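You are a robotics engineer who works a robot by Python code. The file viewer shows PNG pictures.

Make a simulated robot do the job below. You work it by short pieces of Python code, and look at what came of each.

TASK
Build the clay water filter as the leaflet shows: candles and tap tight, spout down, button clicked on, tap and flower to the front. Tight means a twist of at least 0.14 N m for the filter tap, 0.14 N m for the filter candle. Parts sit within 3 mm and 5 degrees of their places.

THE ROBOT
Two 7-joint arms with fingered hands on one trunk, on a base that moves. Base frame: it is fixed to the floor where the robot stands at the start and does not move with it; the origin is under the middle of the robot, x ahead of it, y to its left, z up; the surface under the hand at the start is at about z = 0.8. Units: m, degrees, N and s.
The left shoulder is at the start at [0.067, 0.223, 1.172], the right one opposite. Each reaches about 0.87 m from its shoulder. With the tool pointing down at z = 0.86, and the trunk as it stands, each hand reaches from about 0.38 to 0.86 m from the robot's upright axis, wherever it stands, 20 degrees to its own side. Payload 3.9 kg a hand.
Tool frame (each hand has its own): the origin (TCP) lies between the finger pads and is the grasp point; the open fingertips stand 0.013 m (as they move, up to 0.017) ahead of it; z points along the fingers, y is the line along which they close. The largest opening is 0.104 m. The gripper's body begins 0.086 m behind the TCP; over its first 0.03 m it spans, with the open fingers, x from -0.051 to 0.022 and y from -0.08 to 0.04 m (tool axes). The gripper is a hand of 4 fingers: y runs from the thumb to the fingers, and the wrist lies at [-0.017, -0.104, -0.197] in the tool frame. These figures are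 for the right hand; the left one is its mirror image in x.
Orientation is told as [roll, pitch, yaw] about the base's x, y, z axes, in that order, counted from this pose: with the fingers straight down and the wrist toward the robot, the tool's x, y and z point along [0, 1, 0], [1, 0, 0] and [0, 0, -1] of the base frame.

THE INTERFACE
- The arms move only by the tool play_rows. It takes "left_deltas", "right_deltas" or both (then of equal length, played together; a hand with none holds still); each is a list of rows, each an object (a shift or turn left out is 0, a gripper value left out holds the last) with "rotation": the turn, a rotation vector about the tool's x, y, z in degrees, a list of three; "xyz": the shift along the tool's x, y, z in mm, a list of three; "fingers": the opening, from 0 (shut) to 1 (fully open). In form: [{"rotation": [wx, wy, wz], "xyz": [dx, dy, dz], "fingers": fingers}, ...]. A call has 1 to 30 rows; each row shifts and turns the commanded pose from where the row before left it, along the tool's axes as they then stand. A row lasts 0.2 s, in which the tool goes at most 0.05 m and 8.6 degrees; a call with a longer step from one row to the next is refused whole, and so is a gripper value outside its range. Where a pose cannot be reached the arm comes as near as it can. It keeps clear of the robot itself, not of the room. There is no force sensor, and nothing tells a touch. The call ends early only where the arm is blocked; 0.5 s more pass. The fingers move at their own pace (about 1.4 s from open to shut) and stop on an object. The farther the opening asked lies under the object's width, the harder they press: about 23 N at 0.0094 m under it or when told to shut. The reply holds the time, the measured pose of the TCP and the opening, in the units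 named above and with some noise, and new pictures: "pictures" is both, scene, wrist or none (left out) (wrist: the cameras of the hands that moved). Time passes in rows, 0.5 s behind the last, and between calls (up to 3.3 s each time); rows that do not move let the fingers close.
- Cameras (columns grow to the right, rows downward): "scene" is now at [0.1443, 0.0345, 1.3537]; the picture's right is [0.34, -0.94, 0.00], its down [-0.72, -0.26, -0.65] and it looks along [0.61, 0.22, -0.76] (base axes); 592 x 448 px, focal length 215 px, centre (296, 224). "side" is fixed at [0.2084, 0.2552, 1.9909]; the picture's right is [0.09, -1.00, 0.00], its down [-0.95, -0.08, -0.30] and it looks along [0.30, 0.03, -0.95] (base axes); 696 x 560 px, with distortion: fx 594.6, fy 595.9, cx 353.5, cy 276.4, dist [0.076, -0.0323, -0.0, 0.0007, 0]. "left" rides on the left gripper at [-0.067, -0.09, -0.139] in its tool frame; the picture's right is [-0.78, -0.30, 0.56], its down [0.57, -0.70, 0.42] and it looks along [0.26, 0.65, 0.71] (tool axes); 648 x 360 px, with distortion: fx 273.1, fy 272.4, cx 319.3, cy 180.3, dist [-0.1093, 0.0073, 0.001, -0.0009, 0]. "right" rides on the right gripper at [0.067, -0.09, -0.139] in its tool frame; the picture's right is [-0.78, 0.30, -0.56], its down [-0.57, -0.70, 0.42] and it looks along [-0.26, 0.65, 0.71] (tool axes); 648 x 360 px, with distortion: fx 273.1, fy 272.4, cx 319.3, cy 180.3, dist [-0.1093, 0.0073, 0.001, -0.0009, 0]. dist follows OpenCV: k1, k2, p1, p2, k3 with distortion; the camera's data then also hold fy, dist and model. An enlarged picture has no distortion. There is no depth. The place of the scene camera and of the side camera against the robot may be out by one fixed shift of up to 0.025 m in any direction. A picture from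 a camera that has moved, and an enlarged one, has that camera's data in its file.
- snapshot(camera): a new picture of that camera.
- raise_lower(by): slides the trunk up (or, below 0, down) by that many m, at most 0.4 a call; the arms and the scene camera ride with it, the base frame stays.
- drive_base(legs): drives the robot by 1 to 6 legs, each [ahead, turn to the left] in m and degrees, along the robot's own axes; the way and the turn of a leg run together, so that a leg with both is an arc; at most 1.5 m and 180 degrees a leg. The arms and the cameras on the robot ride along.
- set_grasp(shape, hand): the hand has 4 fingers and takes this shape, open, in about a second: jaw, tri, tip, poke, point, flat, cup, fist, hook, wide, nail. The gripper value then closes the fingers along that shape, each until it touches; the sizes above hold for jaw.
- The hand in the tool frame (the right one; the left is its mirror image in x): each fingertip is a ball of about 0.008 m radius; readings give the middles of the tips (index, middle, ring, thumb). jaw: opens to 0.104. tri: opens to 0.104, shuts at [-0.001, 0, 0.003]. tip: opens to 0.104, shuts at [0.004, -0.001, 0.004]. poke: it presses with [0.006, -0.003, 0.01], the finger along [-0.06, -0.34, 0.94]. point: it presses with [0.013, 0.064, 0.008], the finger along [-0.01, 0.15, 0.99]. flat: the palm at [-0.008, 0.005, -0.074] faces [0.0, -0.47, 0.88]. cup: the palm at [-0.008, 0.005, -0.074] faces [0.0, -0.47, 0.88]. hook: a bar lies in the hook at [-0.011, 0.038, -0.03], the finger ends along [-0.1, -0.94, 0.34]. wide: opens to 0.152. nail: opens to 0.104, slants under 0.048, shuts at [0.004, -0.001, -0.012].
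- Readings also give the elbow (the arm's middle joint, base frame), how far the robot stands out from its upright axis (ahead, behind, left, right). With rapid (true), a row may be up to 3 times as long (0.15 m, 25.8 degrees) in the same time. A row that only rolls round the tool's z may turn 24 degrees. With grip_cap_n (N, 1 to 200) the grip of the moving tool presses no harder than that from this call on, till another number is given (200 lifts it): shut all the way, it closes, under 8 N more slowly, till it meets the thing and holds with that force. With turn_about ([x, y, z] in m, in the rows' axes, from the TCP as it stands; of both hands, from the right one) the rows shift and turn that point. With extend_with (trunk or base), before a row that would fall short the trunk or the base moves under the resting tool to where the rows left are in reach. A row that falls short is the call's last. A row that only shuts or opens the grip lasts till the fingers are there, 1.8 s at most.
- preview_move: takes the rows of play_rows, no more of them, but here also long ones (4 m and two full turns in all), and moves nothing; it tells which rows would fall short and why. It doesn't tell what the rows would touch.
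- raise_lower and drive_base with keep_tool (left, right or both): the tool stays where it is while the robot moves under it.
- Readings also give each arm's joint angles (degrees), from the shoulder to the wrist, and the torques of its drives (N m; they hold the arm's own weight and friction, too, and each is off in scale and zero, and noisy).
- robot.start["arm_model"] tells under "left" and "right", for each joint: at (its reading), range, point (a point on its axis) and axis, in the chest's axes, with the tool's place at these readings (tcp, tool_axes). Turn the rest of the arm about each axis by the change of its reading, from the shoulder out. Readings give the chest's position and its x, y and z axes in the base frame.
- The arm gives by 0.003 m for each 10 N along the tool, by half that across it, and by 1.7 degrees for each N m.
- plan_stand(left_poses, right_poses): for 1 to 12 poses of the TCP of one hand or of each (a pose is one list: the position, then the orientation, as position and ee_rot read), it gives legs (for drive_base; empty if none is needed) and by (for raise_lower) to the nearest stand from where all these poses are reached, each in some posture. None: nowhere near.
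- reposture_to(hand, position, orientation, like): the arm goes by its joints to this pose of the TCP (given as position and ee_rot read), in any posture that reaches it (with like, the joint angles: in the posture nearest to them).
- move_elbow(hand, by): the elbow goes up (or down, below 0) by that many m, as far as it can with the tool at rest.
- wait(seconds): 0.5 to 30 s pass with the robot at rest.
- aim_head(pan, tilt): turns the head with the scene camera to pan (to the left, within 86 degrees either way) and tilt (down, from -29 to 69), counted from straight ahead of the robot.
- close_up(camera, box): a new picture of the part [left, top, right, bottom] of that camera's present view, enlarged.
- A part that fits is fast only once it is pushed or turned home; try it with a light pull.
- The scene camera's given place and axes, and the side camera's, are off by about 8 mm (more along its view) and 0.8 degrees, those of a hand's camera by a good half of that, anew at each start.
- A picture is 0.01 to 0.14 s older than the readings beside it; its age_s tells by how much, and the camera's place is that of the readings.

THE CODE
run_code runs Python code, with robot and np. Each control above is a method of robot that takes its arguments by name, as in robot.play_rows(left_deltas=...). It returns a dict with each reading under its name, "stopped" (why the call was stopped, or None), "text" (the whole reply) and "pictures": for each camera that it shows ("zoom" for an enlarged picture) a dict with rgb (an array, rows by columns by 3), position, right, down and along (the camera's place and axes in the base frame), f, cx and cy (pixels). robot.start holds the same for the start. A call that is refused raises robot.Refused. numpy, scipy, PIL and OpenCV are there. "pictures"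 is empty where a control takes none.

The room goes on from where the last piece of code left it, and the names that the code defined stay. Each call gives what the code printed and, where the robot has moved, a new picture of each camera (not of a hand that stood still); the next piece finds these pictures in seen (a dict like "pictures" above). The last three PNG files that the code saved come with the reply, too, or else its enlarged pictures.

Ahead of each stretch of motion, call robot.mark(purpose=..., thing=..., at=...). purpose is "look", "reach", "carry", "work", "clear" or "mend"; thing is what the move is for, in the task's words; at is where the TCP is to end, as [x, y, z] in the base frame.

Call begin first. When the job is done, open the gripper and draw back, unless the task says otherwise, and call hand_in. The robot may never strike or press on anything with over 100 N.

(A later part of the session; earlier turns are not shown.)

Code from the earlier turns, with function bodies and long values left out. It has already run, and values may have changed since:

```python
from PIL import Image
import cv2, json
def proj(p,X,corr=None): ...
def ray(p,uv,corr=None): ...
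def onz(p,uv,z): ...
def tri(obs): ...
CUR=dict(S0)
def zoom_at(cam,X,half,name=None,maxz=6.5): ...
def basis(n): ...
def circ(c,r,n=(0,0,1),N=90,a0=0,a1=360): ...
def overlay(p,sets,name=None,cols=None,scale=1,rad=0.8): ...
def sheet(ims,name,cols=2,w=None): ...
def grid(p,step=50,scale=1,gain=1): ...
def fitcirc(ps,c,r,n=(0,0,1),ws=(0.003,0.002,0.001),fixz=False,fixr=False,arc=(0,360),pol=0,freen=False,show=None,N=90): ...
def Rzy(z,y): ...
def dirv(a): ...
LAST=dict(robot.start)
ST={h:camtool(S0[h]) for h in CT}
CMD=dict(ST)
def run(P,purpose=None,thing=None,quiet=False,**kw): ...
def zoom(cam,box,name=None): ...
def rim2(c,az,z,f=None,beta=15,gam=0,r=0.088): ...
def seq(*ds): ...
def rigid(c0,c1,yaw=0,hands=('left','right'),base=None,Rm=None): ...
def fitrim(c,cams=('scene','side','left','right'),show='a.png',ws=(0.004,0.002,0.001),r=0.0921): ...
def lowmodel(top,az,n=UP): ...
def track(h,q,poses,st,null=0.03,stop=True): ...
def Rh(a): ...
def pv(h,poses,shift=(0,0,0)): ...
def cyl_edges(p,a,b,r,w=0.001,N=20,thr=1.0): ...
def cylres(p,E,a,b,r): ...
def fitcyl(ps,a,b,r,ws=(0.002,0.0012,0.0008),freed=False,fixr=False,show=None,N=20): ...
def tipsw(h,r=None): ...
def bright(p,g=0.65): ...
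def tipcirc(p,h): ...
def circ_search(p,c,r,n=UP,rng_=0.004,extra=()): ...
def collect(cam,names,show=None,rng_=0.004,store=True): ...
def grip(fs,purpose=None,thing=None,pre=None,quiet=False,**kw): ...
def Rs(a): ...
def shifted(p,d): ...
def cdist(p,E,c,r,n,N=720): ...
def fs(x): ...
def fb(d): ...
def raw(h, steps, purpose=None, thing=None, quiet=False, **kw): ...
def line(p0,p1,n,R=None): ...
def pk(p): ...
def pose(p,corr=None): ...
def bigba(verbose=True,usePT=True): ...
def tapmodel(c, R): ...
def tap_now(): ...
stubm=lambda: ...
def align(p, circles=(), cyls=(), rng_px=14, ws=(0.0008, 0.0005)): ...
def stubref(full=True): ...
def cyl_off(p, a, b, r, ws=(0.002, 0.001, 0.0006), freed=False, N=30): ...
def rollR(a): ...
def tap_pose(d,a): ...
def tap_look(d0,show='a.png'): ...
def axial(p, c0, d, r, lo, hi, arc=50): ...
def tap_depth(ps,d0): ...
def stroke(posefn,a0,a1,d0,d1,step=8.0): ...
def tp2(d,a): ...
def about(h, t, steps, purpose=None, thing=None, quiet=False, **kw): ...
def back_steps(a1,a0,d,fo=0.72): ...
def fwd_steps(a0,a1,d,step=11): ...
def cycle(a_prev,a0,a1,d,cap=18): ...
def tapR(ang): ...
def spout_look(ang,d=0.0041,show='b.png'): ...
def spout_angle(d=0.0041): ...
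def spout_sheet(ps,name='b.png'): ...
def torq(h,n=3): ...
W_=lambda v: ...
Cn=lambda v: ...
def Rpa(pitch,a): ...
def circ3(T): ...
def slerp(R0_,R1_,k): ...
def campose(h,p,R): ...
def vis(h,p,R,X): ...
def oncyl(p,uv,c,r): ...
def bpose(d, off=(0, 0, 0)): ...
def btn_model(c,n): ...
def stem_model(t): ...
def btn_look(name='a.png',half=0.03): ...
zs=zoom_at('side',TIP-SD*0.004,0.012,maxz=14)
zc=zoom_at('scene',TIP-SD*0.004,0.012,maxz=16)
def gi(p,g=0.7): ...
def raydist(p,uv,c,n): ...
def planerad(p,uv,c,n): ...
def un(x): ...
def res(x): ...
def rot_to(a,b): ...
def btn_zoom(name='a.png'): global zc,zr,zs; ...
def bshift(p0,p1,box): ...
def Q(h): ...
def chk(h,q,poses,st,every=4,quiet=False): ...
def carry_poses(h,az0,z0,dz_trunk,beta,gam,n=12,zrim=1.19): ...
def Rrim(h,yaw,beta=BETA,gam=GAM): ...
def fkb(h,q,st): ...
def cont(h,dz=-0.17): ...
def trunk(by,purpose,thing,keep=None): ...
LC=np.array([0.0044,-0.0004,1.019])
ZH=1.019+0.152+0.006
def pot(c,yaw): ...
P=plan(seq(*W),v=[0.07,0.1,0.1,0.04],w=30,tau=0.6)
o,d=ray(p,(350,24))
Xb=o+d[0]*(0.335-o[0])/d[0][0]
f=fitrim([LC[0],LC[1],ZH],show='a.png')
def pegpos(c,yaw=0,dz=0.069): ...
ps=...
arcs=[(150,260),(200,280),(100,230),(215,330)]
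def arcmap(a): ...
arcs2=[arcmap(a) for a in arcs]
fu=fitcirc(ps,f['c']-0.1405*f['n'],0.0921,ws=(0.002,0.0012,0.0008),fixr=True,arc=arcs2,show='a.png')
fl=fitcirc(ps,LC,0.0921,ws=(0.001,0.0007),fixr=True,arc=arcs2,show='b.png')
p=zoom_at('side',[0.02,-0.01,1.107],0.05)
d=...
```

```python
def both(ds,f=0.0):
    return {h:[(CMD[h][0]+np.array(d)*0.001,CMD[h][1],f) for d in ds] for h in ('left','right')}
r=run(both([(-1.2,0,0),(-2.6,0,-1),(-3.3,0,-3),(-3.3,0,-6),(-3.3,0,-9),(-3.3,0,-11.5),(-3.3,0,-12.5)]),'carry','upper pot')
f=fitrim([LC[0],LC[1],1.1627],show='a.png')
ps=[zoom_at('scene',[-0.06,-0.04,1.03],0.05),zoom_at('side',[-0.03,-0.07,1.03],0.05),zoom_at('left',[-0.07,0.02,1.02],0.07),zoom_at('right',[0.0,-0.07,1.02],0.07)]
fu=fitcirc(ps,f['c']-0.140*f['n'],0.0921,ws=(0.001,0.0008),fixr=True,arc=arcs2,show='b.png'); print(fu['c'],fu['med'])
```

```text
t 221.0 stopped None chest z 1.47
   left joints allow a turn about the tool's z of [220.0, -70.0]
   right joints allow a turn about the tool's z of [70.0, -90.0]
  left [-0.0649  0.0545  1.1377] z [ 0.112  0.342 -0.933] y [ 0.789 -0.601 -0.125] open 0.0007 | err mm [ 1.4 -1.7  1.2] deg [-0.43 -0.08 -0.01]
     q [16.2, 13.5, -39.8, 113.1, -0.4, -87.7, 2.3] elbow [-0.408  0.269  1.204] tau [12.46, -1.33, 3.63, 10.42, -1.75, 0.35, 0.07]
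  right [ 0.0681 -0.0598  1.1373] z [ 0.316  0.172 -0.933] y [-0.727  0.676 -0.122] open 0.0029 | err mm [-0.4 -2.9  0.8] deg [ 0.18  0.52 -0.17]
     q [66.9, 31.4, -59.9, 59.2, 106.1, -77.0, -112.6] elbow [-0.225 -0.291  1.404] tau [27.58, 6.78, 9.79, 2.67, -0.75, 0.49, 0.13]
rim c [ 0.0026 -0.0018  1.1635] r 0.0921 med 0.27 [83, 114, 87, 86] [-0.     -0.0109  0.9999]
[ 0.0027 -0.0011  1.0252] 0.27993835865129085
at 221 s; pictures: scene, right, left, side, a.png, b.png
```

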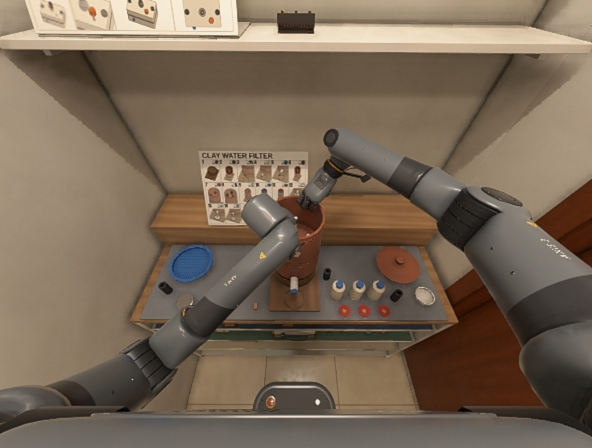

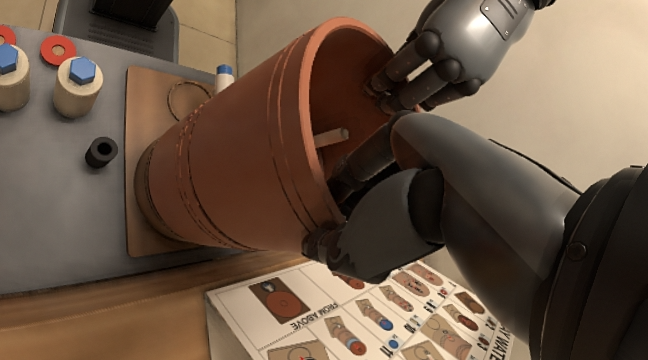

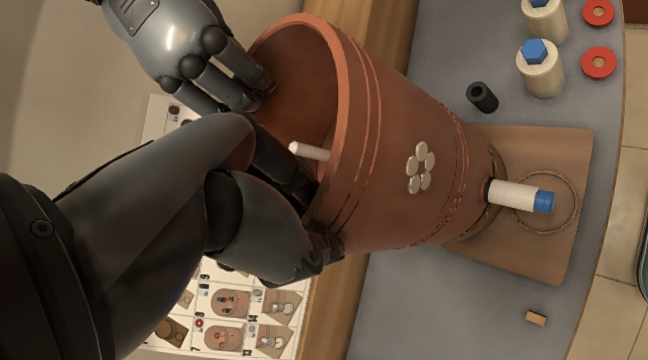

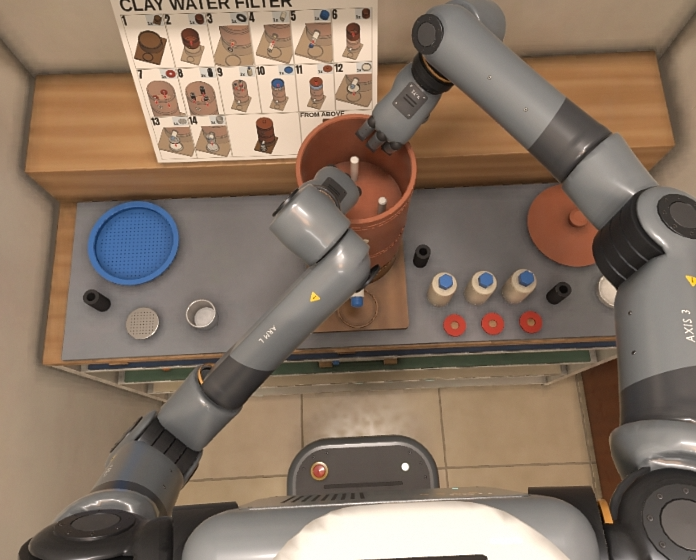

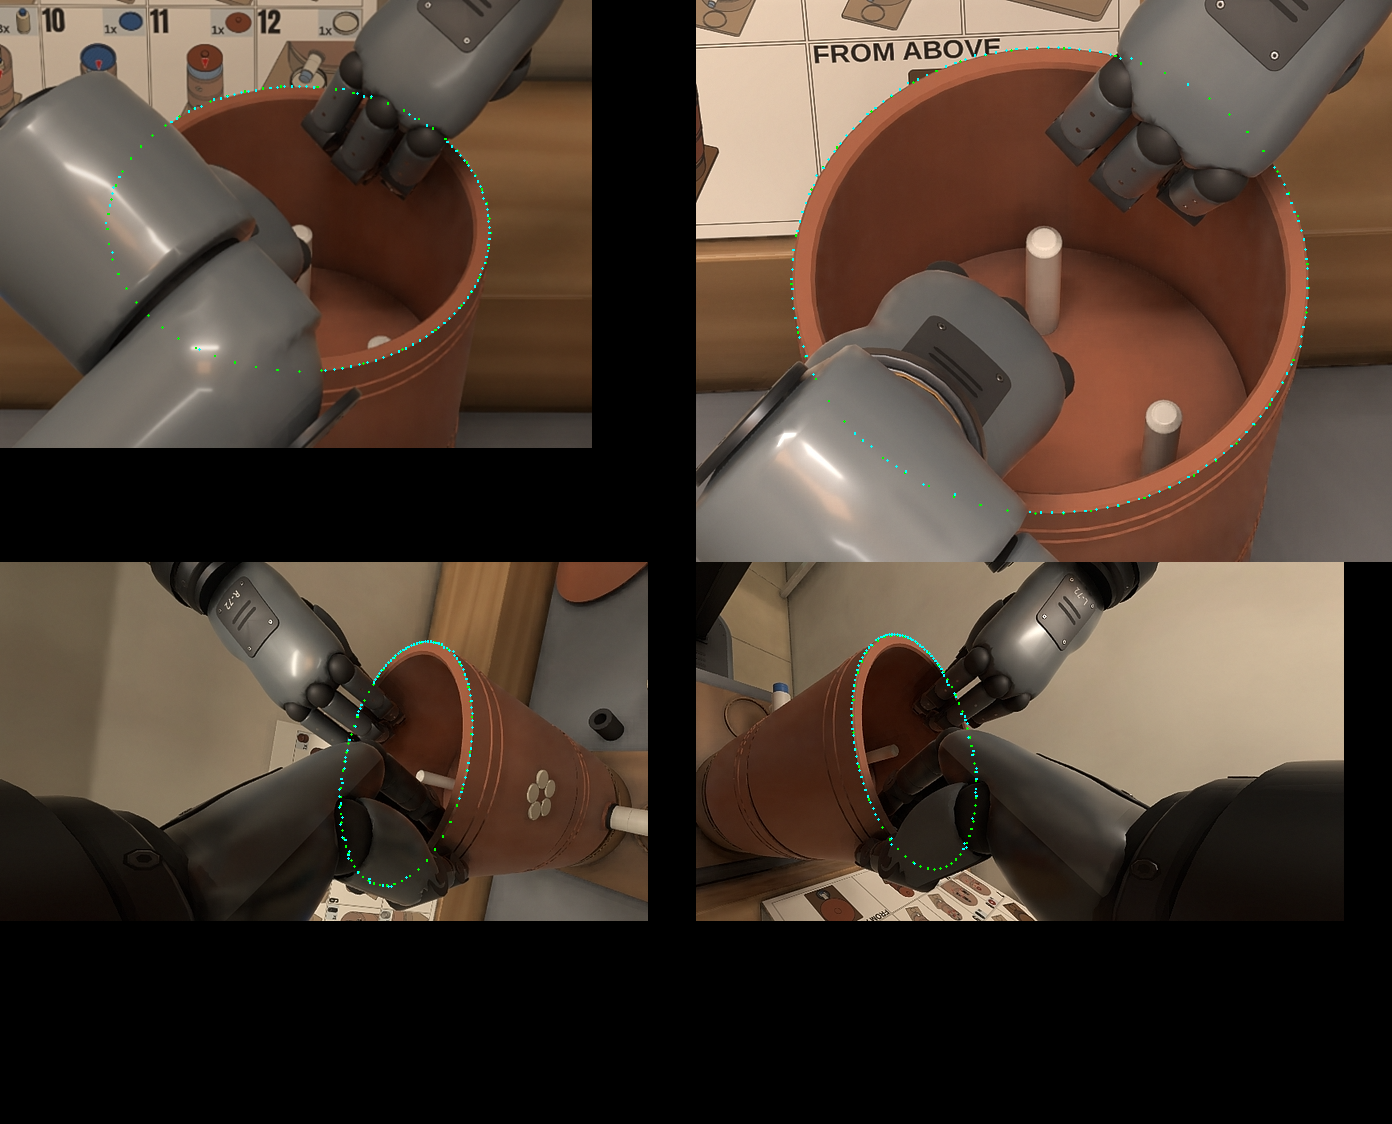

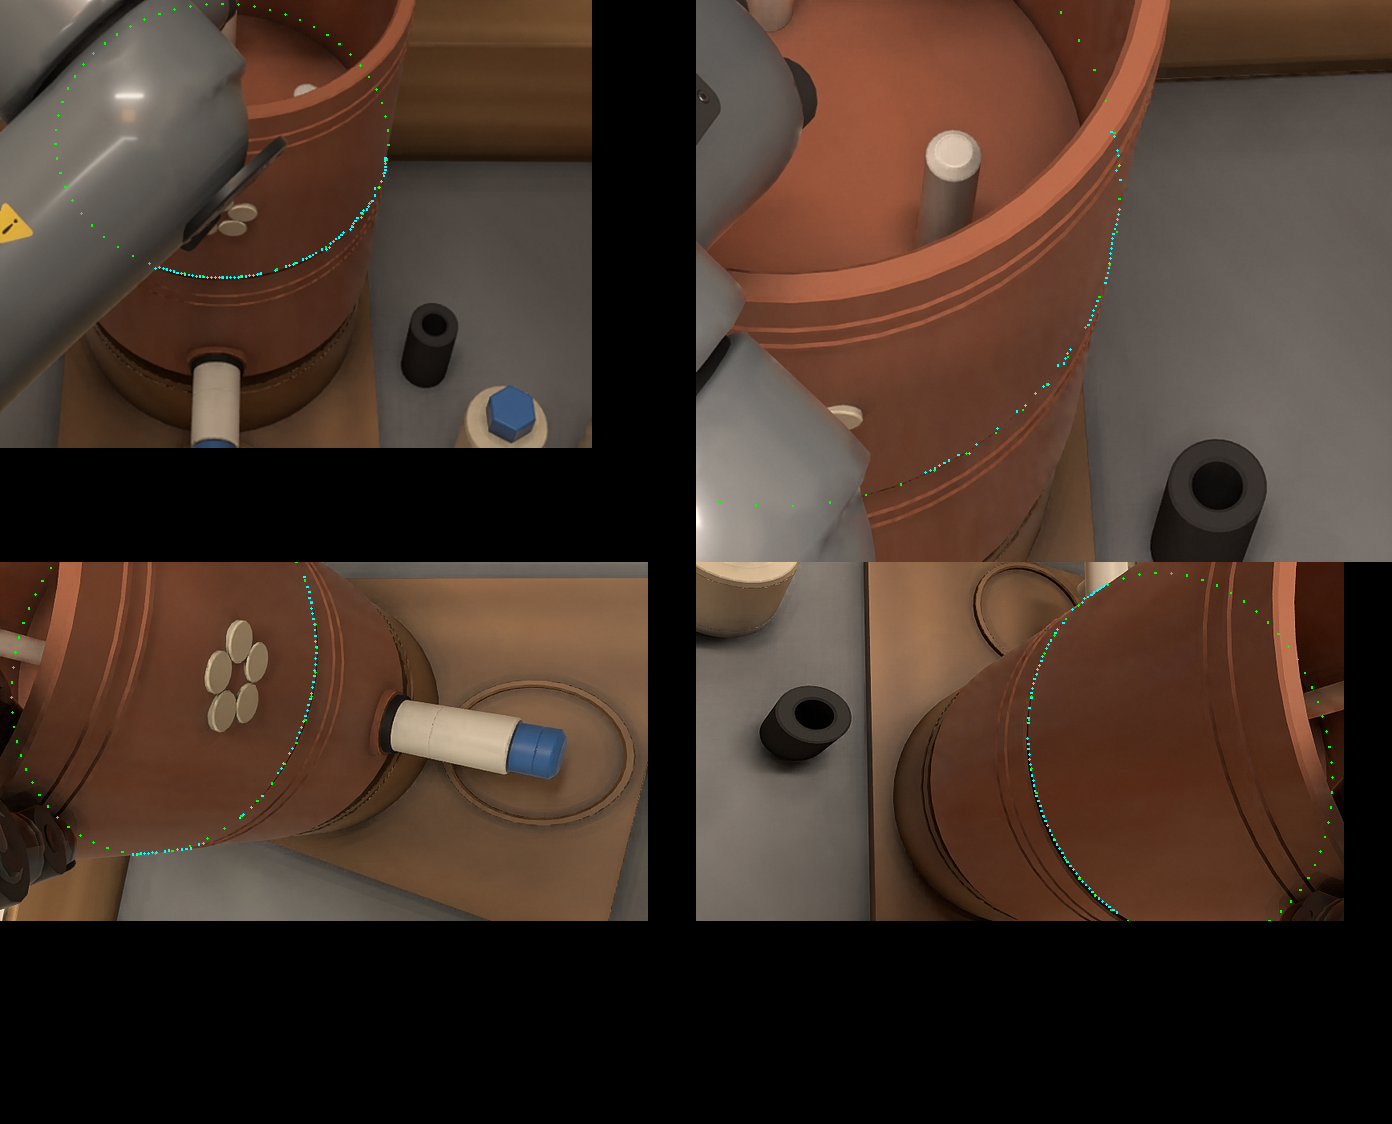

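```python
r=run(both([(0.5,0.6,-1),(0.8,1.0,-2.8),(0.8,1.0,-4.6),(0.8,1.0,-6),(0.8,1.0,-7)]),'carry','upper pot')
f=fitrim([LC[0],LC[1],1.159],show='a.png')
```

```text
t 222.3 stopped None chest z 1.471
   left joints allow a turn about the tool's z of [220.0, -70.0]
   right joints allow a turn about the tool's z of [70.0, -90.0]
  left [-0.0644  0.0562  1.1331] z [ 0.112  0.345 -0.932] y [ 0.79  -0.6   -0.127] open 0.0007 | err mm [ 1.1 -1.   3.6] deg [-0.27 -0.07  0.03]
     q [15.9, 13.7, -39.9, 112.4, -0.5, -86.8, 2.3] elbow [-0.409  0.266  1.202] tau [11.27, -1.59, 2.88, 9.08, -1.13, 0.24, 0.09]
  right [ 0.0695 -0.0567  1.1326] z [ 0.321  0.173 -0.931] y [-0.725  0.677 -0.125] open 0.0029 | err mm [ 0.1 -0.7  3.1] deg [ 0.26  0.25 -0.3 ]
     q [66.8, 30.6, -59.9, 57.9, 105.8, -76.7, -113.2] elbow [-0.23  -0.287  1.4  ] tau [22.76, 6.1, 7.54, 2.13, -0.76, 0.22, 0.16]
rim c [0.0037 0.     1.1588] r 0.0921 med 0.17 [89, 113, 94, 85] [0.0002 0.0069 1.    ]
at 222 s; pictures: scene, right, left, side, a.png
```

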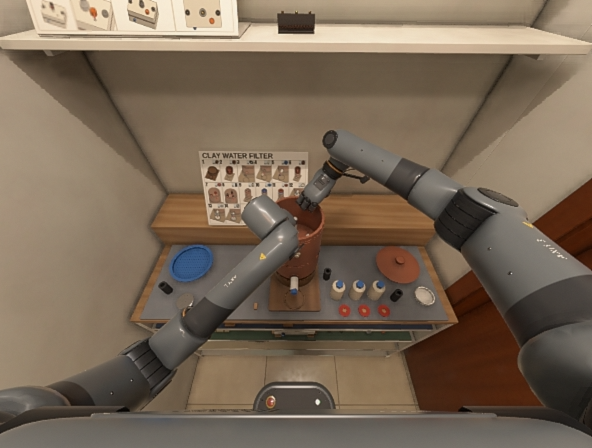

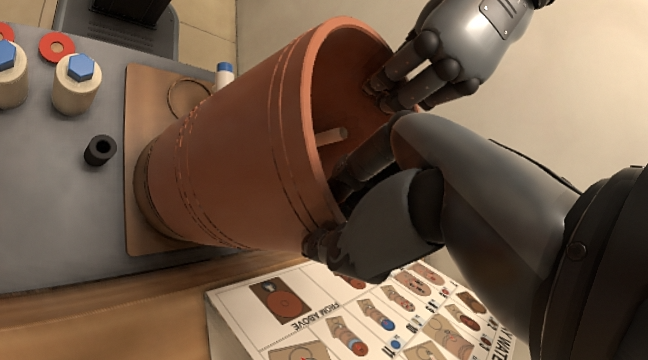

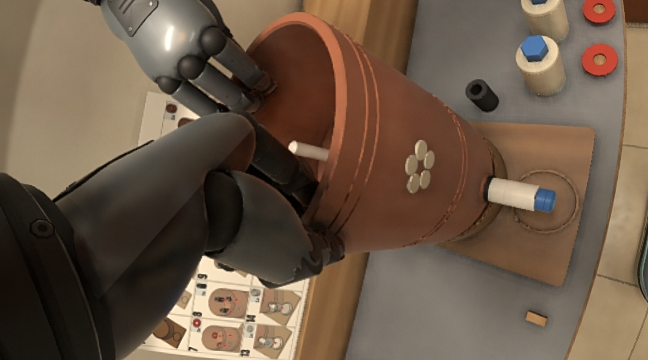

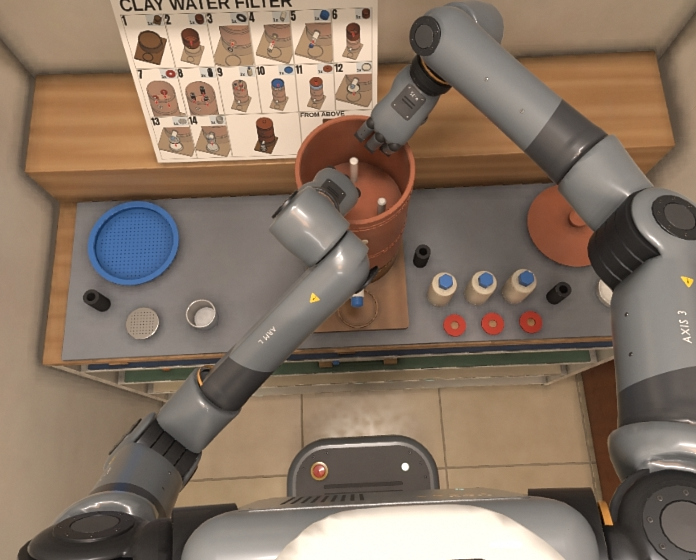

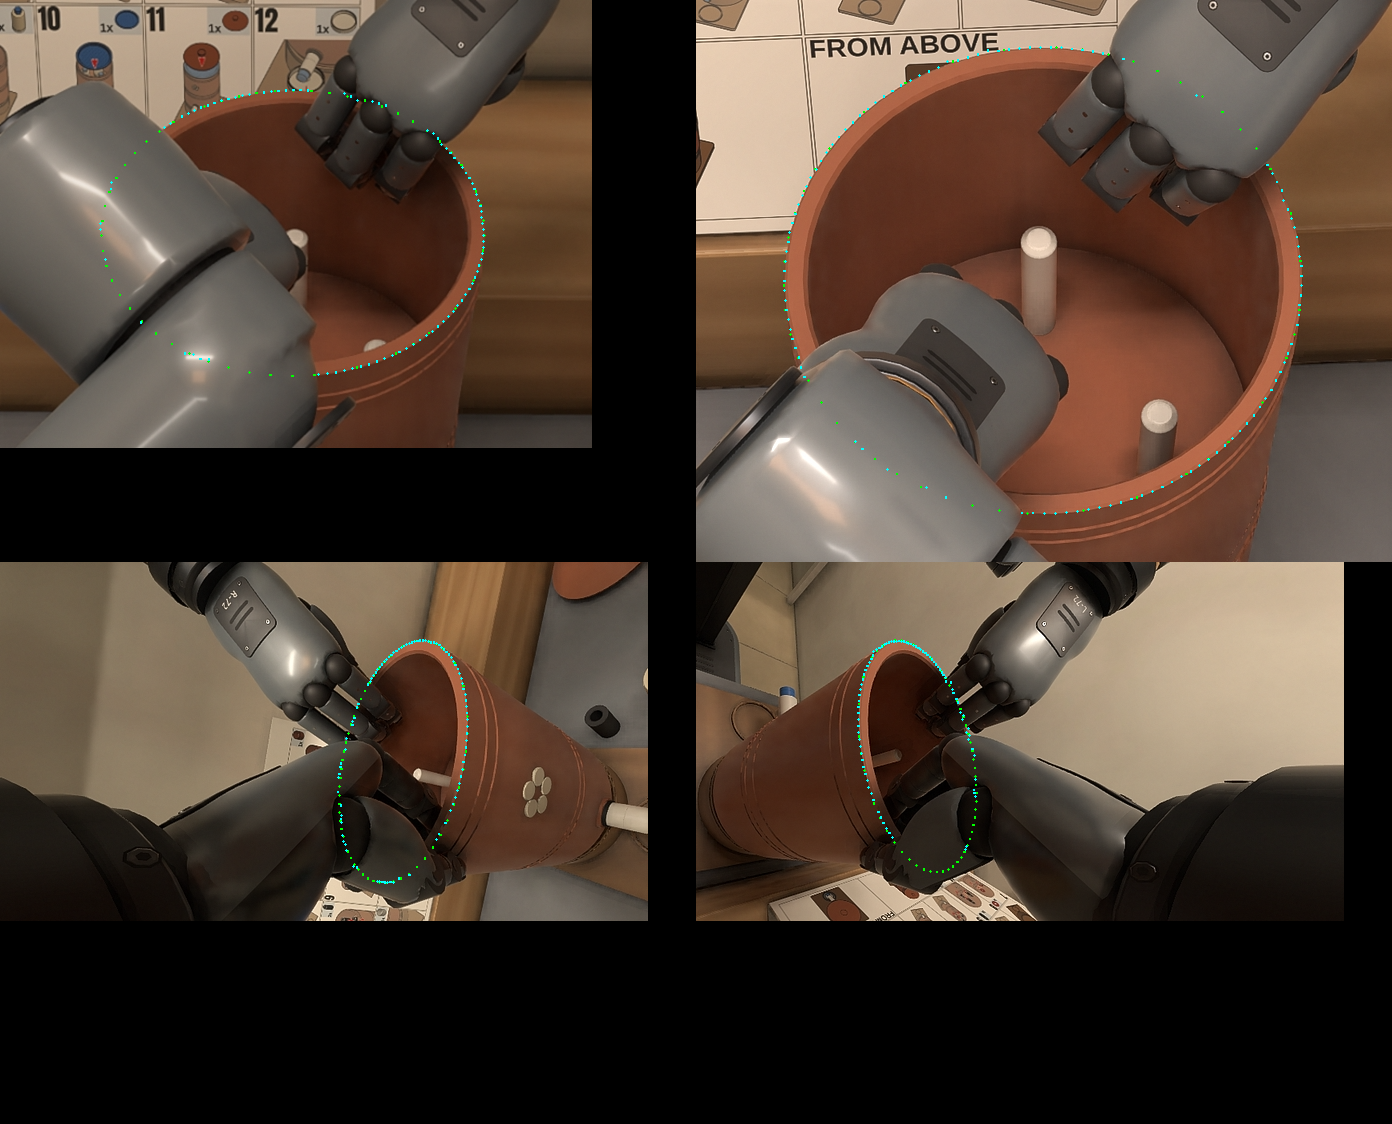

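```python
UP_C=np.array([0.0037,0.0,1.159])
p=zoom_at('side',[0.054,0,1.06],0.04); p2=zoom_at('scene',[0.03,0,1.09],0.07)
sets=[np.vstack([circ([0.0537,0,z],0.0067,N=20) for z in (1.019,1.027)]),circ([0.0037,0,1.027],0.084,N=300),circ([0.0037,0,1.019],0.084,N=300),np.vstack([circ(q,0.0046,N=16) for q in pegpos(UP_C)])]
sheet([overlay(bright(p,0.8),sets),overlay(bright(p2,0.8),sets)],'a.png')
sheet([grid(zs,50,1.4,1.5),grid(zc,50,1.6,1.5)],'b.png')
hs=[zoom_at(c_,ST['right'][0]+ST['right'][1]@[0,0,-0.06],0.075) for c_ in ('scene','side','left')]+[zoom_at('right',ST['left'][0]+ST['left'][1]@[0,0,-0.06],0.075)]
sheet([grid(q,50,1,1.5) for q in hs],'c.png')
```

```text
at 222 s; pictures: a.png, b.png, c.png
```

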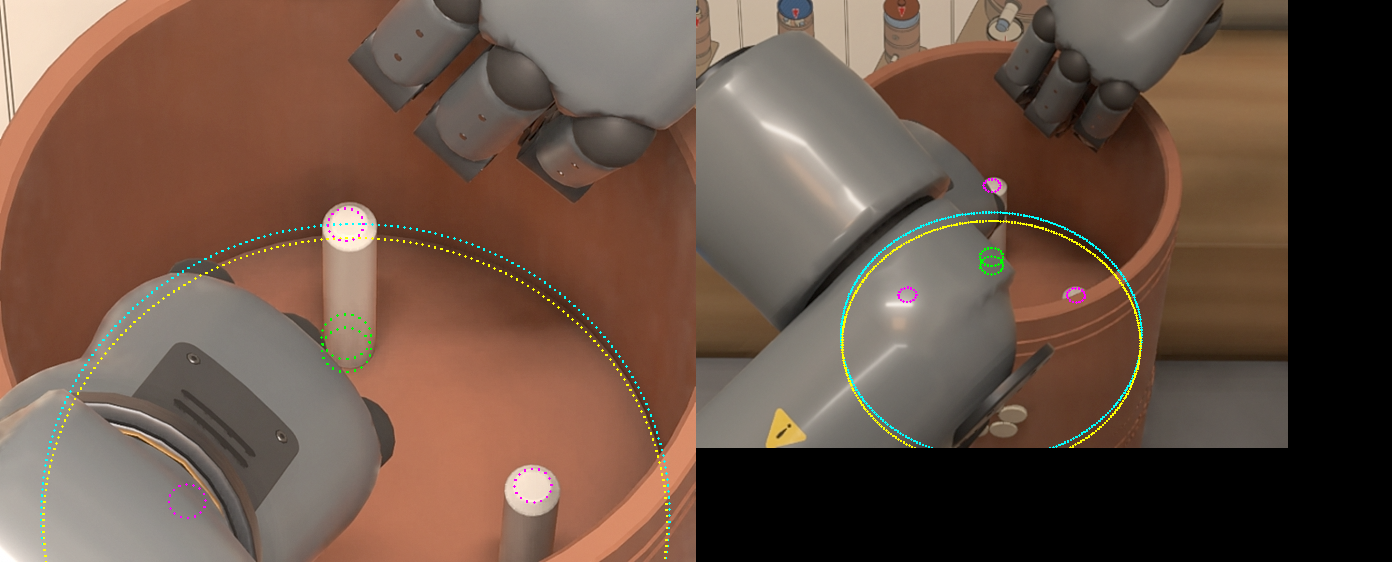

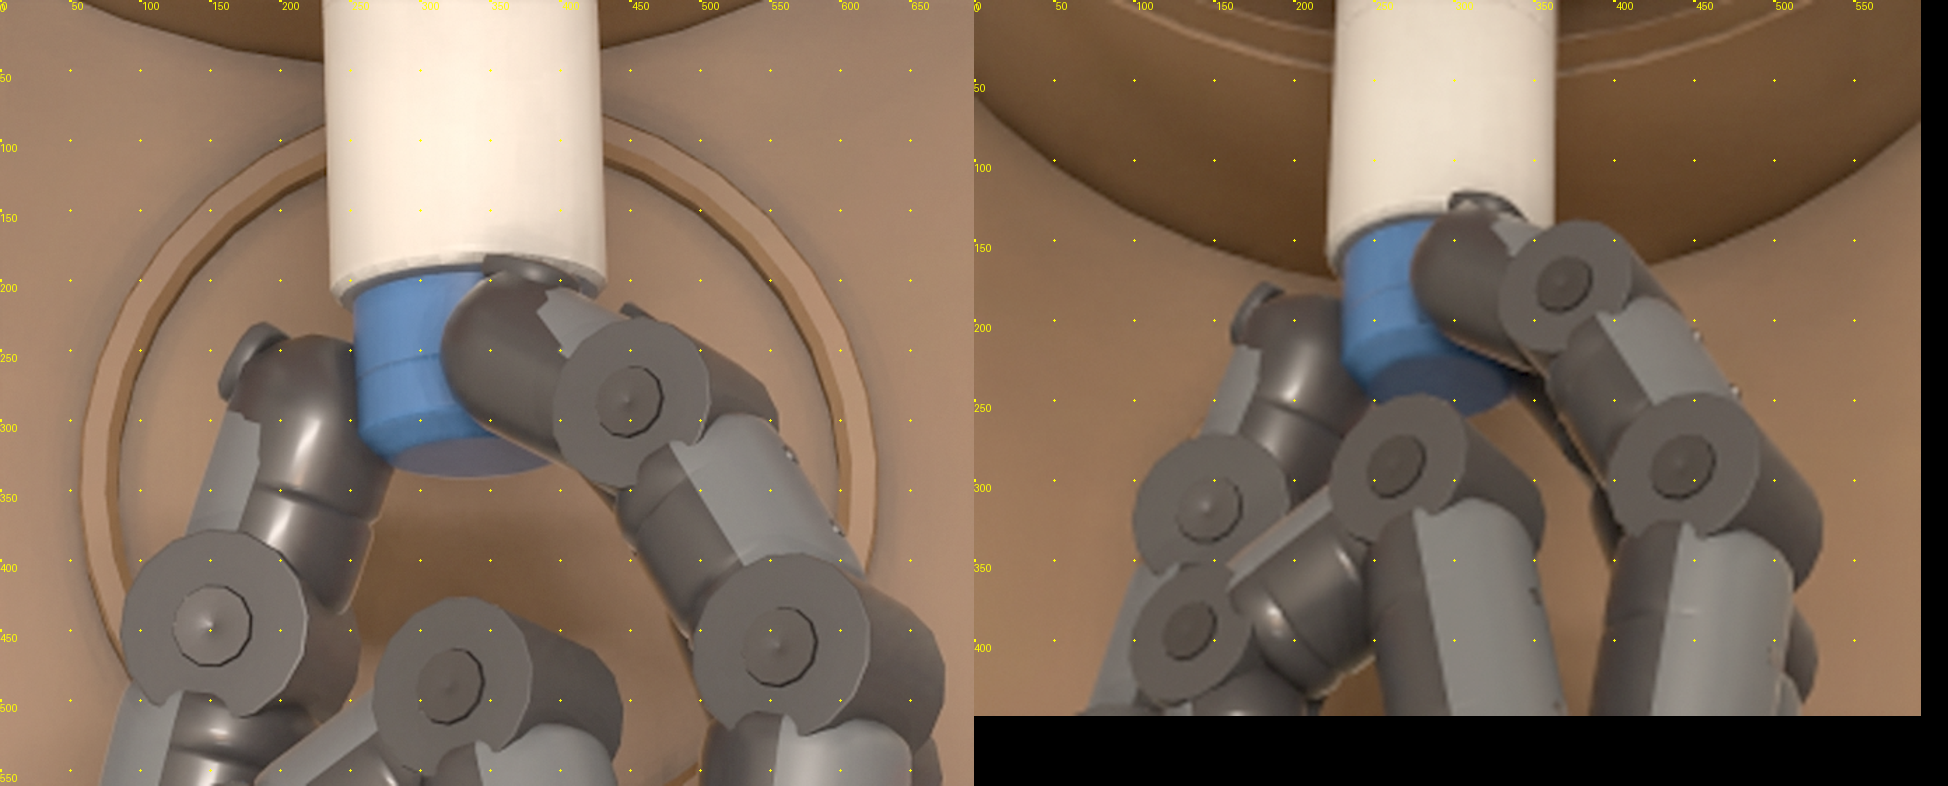

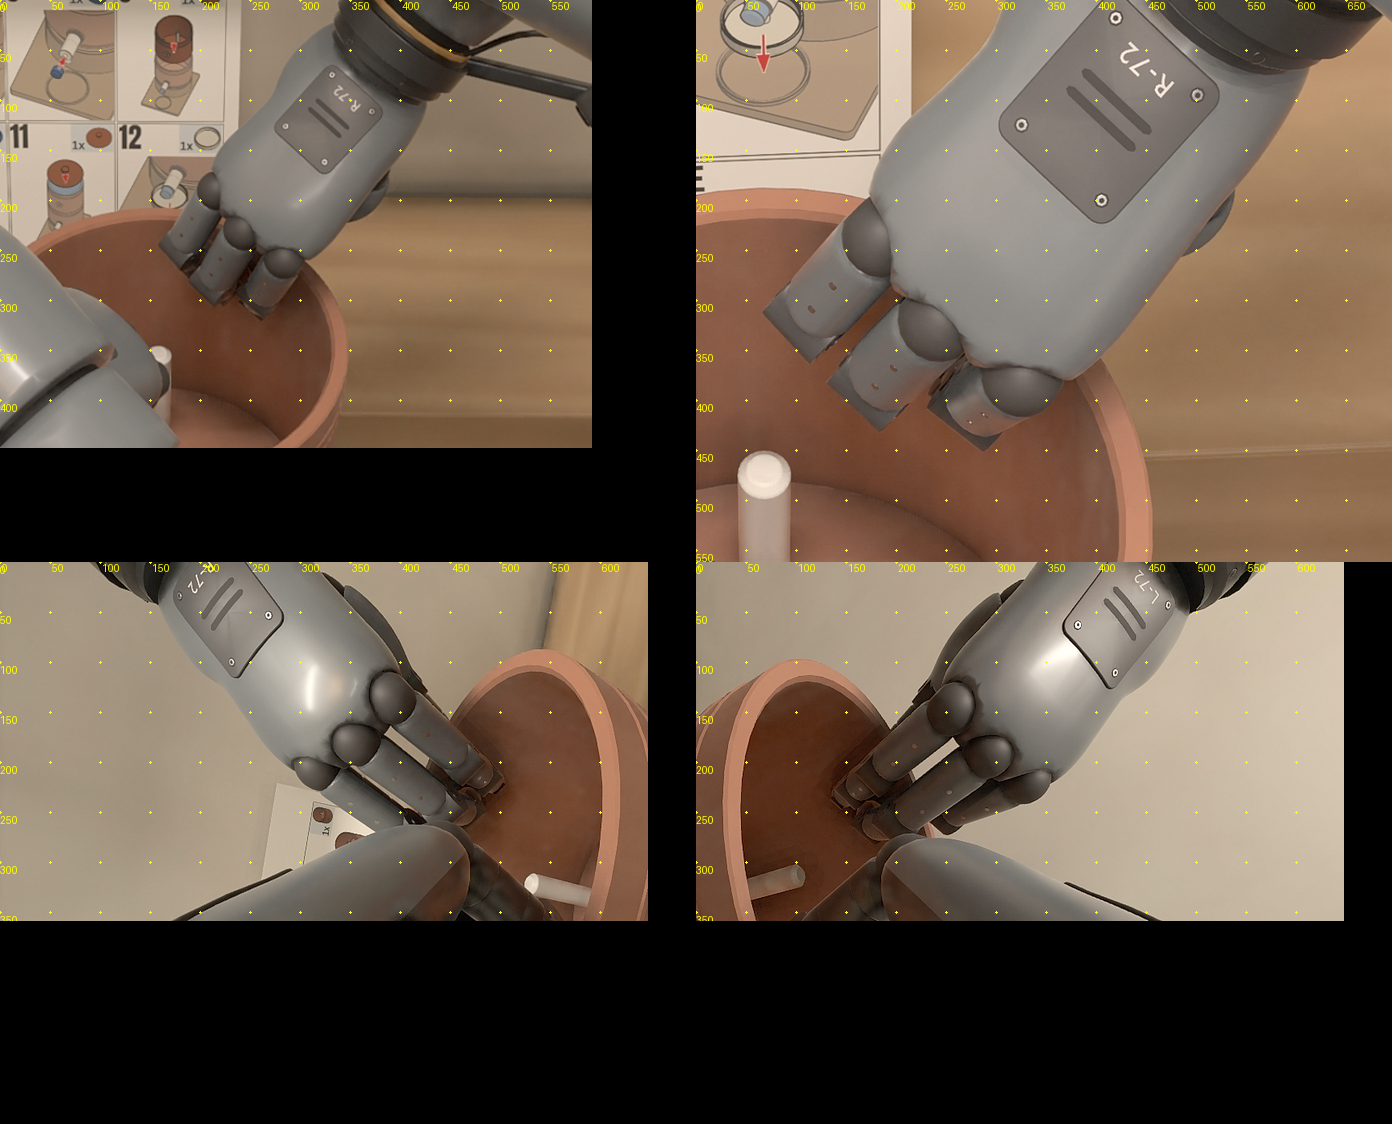

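```python
pT=np.array([-0.1516,0.0028,0.9275]); RT=Rzy([0.999,-0.034,-0.022],[-0.021,-0.904,0.428])
J={'thIP':((151,446),(145,318)),'midDIP':((449,286),(369,177)),'midPIP':((556,461),(443,291)),'ringPIP':((322,490),(263,291))}
for k,(a,b) in J.items():
    X,e=tri([(zs,a),(zc,b)]); print(k,(RT.T@(X-pT)*1000).round(1),e)
pr_,Rr=ST['right']
K={'iMCP':((282,263),(326,391),(393,135)),'mMCP':((238,230),(232,330),(356,181)),'rMCP':((209,189),(172,237),(316,210)),
   'scr1':((324,162),(406,200),(268,53)),'scr2':((285,126),(325,125),(231,99)),
   'iPIPc':((262,319),(288,450),None),'rPIPc':((160,246),(67,312),None)}
for k,v in K.items():
    X,e=tri([(hs[i],v[i]) for i in range(3) if v[i] is not None]); print(k,(Rr.T@(X-pr_)*1000).round(1),np.round(e,1))
print(np.round(np.array(LAST['right_fingertips'])*1000,1))
```

```text
thIP [ 10.1 -22.5 -18.4] [np.float64(0.0), np.float64(0.0)]
midDIP [20.6 25.5 -5.9] [np.float64(0.1), np.float64(0.1)]
midPIP [ 21.3  40.  -30.9] [np.float64(0.2), np.float64(0.2)]
ringPIP [ 41.4  16.6 -36.3] [np.float64(0.0), np.float64(0.0)]
iMCP [ 12.6  31.5 -81.6] [0.5 0.4 0.1]
mMCP [-12.4  35.2 -81.6] [1.  0.7 1. ]
rMCP [-36.5  29.2 -81.7] [0.7 0.4 1. ]
scr1 [  -3.6   -2.  -116. ] [0.2 0.2 0. ]
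scr2 [ -27.8   -1.8 -116.2] [0.2 0.1 0.3]
iPIPc [ 18.6  31.9 -27.8] [0.6 0.6]
rPIPc [-43.1  44.9 -32.9] [0.4 0.4]
[[  7.    8.4   3.1]
 [-10.6   9.2   2.7]
 [-30.4  15.2  -0.9]
 [  0.5  -7.8   1.7]]
at 222 s; pictures: none, as the robot has not moved
```

```python
from scipy.optimize import brentq
MCP={'i':np.array([12.6,31.5,-81.6]),'m':np.array([-12.4,35.2,-81.6]),'r':np.array([-36.5,29.2,-81.7])}
LNK={'i':(49.5,26.5,15.5),'m':(51,29,17),'r':(47,27,16)}
def fchain(k,tip):
    m=MCP[k]; L=LNK[k]; tip=np.array(tip,float); d=tip[1:]-m[1:]; D=np.linalg.norm(d)
    def pts(b): a=np.cumsum([0,b,0.76*b]); return np.cumsum([[-l*np.sin(x),l*np.cos(x)] for l,x in zip(L,a)],0)
    b=0 if np.linalg.norm(pts(0)[-1])<=D else brentq(lambda b:np.linalg.norm(pts(b)[-1])-D,0,2.2)
    P=pts(b); P*=D/np.linalg.norm(P[-1]); t=np.arctan2(d[1],d[0])-np.arctan2(P[-1,1],P[-1,0]); P=P@np.array([[np.cos(t),np.sin(t)],[-np.sin(t),np.cos(t)]])
    s=np.cumsum(L)/sum(L); return [m]+[np.r_[m[0]+(tip[0]-m[0])*s[j],m[1:]+P[j]] for j in range(3)]
def caps(a,b,r0,r1=None,st=4):
    n=max(2,int(np.linalg.norm(b-a)/st)+1); return np.c_[np.linspace(a,b,n),np.linspace(r0,r0 if r1 is None else r1,n)]
def disc(c,r,hw):
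    a=np.linspace(0,2*np.pi,12,endpoint=False); return np.vstack([np.c_[np.full(12,c[0]+s*(hw-1)),c[1]+(r-1)*np.cos(a),c[2]+(r-1)*np.sin(a),np.ones(12)] for s in (-1,1)]+[[*c,r]])
def handmodel(tips,h='right'):
    T=np.array(tips,float).copy()
    if h=='left': T[:,0]*=-1
    S=[];lab_=[]
    def add(A,n): S.append(np.atleast_2d(A)); lab_.extend([n]*len(S[-1]))
    for k,t in zip('imr',T[:3]):
        c=fchain(k,t); add([*c[0],10.5],k+'MCP'); add(caps(c[0],c[1],8.3,8),k+'1'); add(disc(c[1],8.2,8.7),k+'PIP'); add(caps(c[1],c[2],7.6,7.3),k+'2'); add(disc(c[2],7.3,8.2),k+'DIP'); add(caps(c[2],c[3],7.3),k+'tip')
    t=T[3]; w=-t[1]-16
    ip=np.array([t[0],-22.5-0.85*w,-18.4+0.02*w]); mp=np.array([t[0],-32-0.6*w,-49+0.05*w]); cm=np.array([0,-36-0.1*w,-92.])
    add(caps(t,ip,8.2,8.4),'ttip'); add(disc(ip,8.6,9.6),'tIP'); add(caps(ip,mp,8.8,9.5),'t1'); add(disc(mp,10.5,11),'tMCP'); add(caps(mp+(cm-mp)*0.35,cm,14,20),'thenar')
    for x in (8,-12,-34): add(caps(np.array([x,22,-87.]),np.array([-15+(x+15)*0.6,-30,-117.]),14,17,7),'palm')
    add(caps(np.array([-16,-55,-136.]),np.array([-17,-104,-197.]),36,45,15),'wrist'); add([-17,-104,-197,62],'wrist'); add([67,-90,-139,24],'cam')
    S=np.vstack(S)/1000
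    if h=='left': S[:,0]*=-1
    return S,np.array(lab_)
def drawhand(p,h,pose_=None,tips=None,g=0.7,body=True):
    pp,R=pose_ or ST[h]; S,lb=handmodel(np.array(LAST[h+'_fingertips'])*1000 if tips is None else tips,h); X=pp+S[:,:3]@R.T; Rc,t=pose(p); z=(X-t)@Rc[:,2]; uv=proj(p,X)
    H,W=p['rgb'].shape[:2]; m=np.zeros((H,W),np.uint8)
    for (u,v),zz,r_,l in zip(uv,z,S[:,3],lb):
        if zz>r_*1.5 and abs(u)<3000 and abs(v)<3000 and (body or l not in('wrist','cam')): cv2.circle(m,(int(u*8),int(v*8)),int(8*p['f']*r_/zz),255,-1,shift=3)
    a=bright(p,g)['rgb'].copy(); a[cv2.morphologyEx(m,cv2.MORPH_GRADIENT,np.ones((2,2),np.uint8))>0]=(0,255,0); return Image.fromarray(a)
own=zoom('right',[200,80,520,330])
sheet([drawhand(hs[0],'right'),drawhand(hs[1],'right'),drawhand(hs[2],'right'),drawhand(hs[3],'left'),drawhand(own,'right',body=False),drawhand(zs,'left',(pT,RT),[[-8.2,13,3.1],[10.7,11.2,3.4],[30.8,-3.8,-64.6],[0.5,-16,2.7]])],'a.png')
```

```text
at 222 s; pictures: a.png
```

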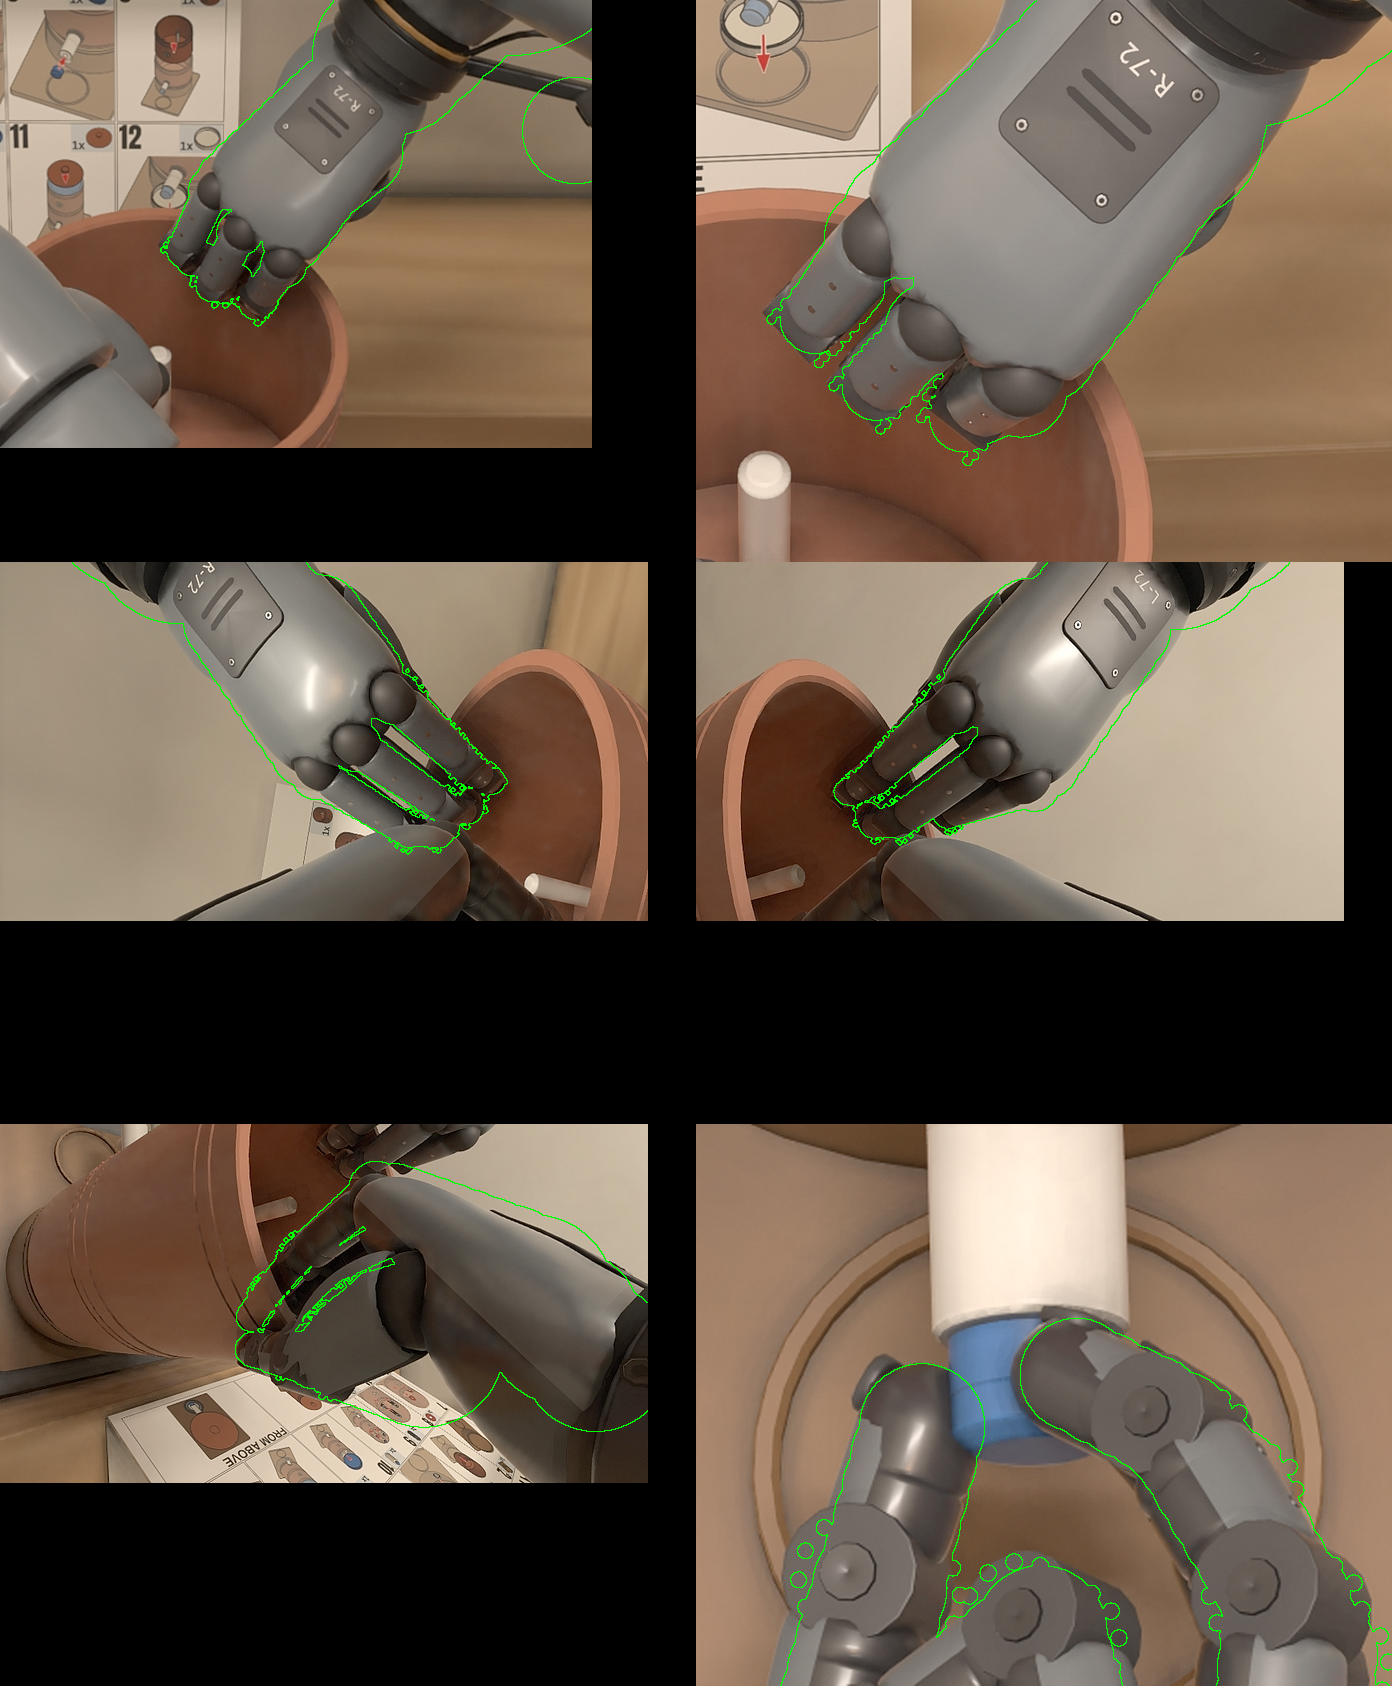

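```python
ZF=1.0195; ZR=1.159
def sd_cyl(X,c,r,z0,z1):
    a=np.hypot(X[:,0]-c[0],X[:,1]-c[1])-r; b=np.maximum(z0-X[:,2],X[:,2]-z1)
    return np.hypot(np.maximum(a,0),np.maximum(b,0))+np.minimum(np.maximum(a,b),0)
def sd_wall(X,c=None,z1=ZR,z0=0.887):
    c=UP_C if c is None else c
    a=np.abs(np.hypot(X[:,0]-c[0],X[:,1]-c[1])-0.088)-0.004; b=np.maximum(z0-X[:,2],X[:,2]-z1)
    return np.hypot(np.maximum(a,0),np.maximum(b,0))+np.minimum(np.maximum(a,b),0)
def clear(S,lb,p,R,obs,detail=False):
    X=p+S[:,:3]@R.T; best=(9,'','')
    for nm,fn in obs.items():
        d=fn(X)-S[:,3]; i=d.argmin()
        if d[i]<best[0]: best=(d[i],nm,lb[i])
    return (round(best[0]*1000,1),best[1],str(best[2])) if detail else best[0]
def tips_tip(w,h='right'):
    a=w/2+5.6; T=np.array([[6,a,3.8],[-11,-2,-62],[-30,-4,-64],[2,-a,3]],float)
    if h=='left': T[:,0]*=-1
    return T
def tips_tri(w,h='right'):
    a=w/2+5.6; T=np.array([[8,np.sqrt(a*a-81),3.8],[-11,np.sqrt(a*a-100),3.8],[-30.5,-4,-64],[-1,-a,3]],float)
    if h=='left': T[:,0]*=-1
    return T
PEG=[UP_C[:2]+0.05*dirv(a)[:2] for a in (0,120,240)]
def inpot(k,r=0.0067,top=1.090,own=True):
    o={'wall':sd_wall,'floor':lambda X:np.where(np.hypot(X[:,0]-UP_C[0],X[:,1]-UP_C[1])<0.088,X[:,2]-ZF,1)}
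    for j in range(3):
        if j!=k: o['peg%d'%j]=(lambda X,j=j:sd_cyl(X,PEG[j],r,ZF,top))
    if own: o['own']=lambda X:sd_cyl(X,PEG[k],0.0067,ZF,1.090)
    return o
S,lb=handmodel(tips_tip(44+8)); tc_=np.array([0.004,0,0.0035])
print('washer: lowest height over floor (mm) with 3 mm clearance; rows beta(+index side), cols yaw-az')
yaws=range(-180,180,15); print('    ',' '.join('%4d'%y for y in yaws))
for beta in (-40,-30,-20,-10,0,10,20,30,40):
    row=[]
    for yw in yaws:
        R=Rrim('right',yw,beta,0); low=None
        for hgt in range(80,5,-4):
            if clear(S,lb,np.r_[PEG[0],ZF+hgt/1000]-R@tc_,R,inpot(0))<0.003: break
            low=hgt
        row.append('%4s'%(low or '-'))
    print('%4d'%beta,' '.join(row))
```

```text
washer: lowest height over floor (mm) with 3 mm clearance; rows beta(+index side), cols yaw-az
     -180 -165 -150 -135 -120 -105  -90  -75  -60  -45  -30  -15    0   15   30   45   60   75   90  105  120  135  150  165
 -40    -    -    -    -    -    -    -    -    -    -    -    -    -    -    -    -    -    -    -    -    -    -    -    -
 -30    -    -    -    -   72   68   64   60    -    -    -    -    -    -    -    -    -    -    -    -    -    -    -    -
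 -20    -    -    -    -    -   52   44    -    -    -    -    -    -    -    -    -    -    -    -    -    -    -    -    -
 -10    -    -    -    -    -   44   36    -    -    -    -    -    -    -    -    -    -    -    -    -    -    -    -    -
   0    -    -    -    -    -    -    -    -    -    -    -    -    -    -    -    -    -    -    -    -    -    -    -    -
  10    -    -    -    -    -    -    -    -    -    -    -    -    -    -    -    -    -    -    -    -    -    -    -    -
  20    -    -    -    -    -    -    -    -    -    -    -    -    -    -    -    -    -    -    -   40    -    -    -    -
  30    -    -    -    -    -    -    -    -    -    -    -    -    -    -    -    -    -   72   56   48    -    -    -    -
  40    -    -    -    -    -    -    -    -    -    -    -    -    -    -    -    -    -   48   52   60   80    -    -    -
at 222 s; pictures: none, as the robot has not moved
```

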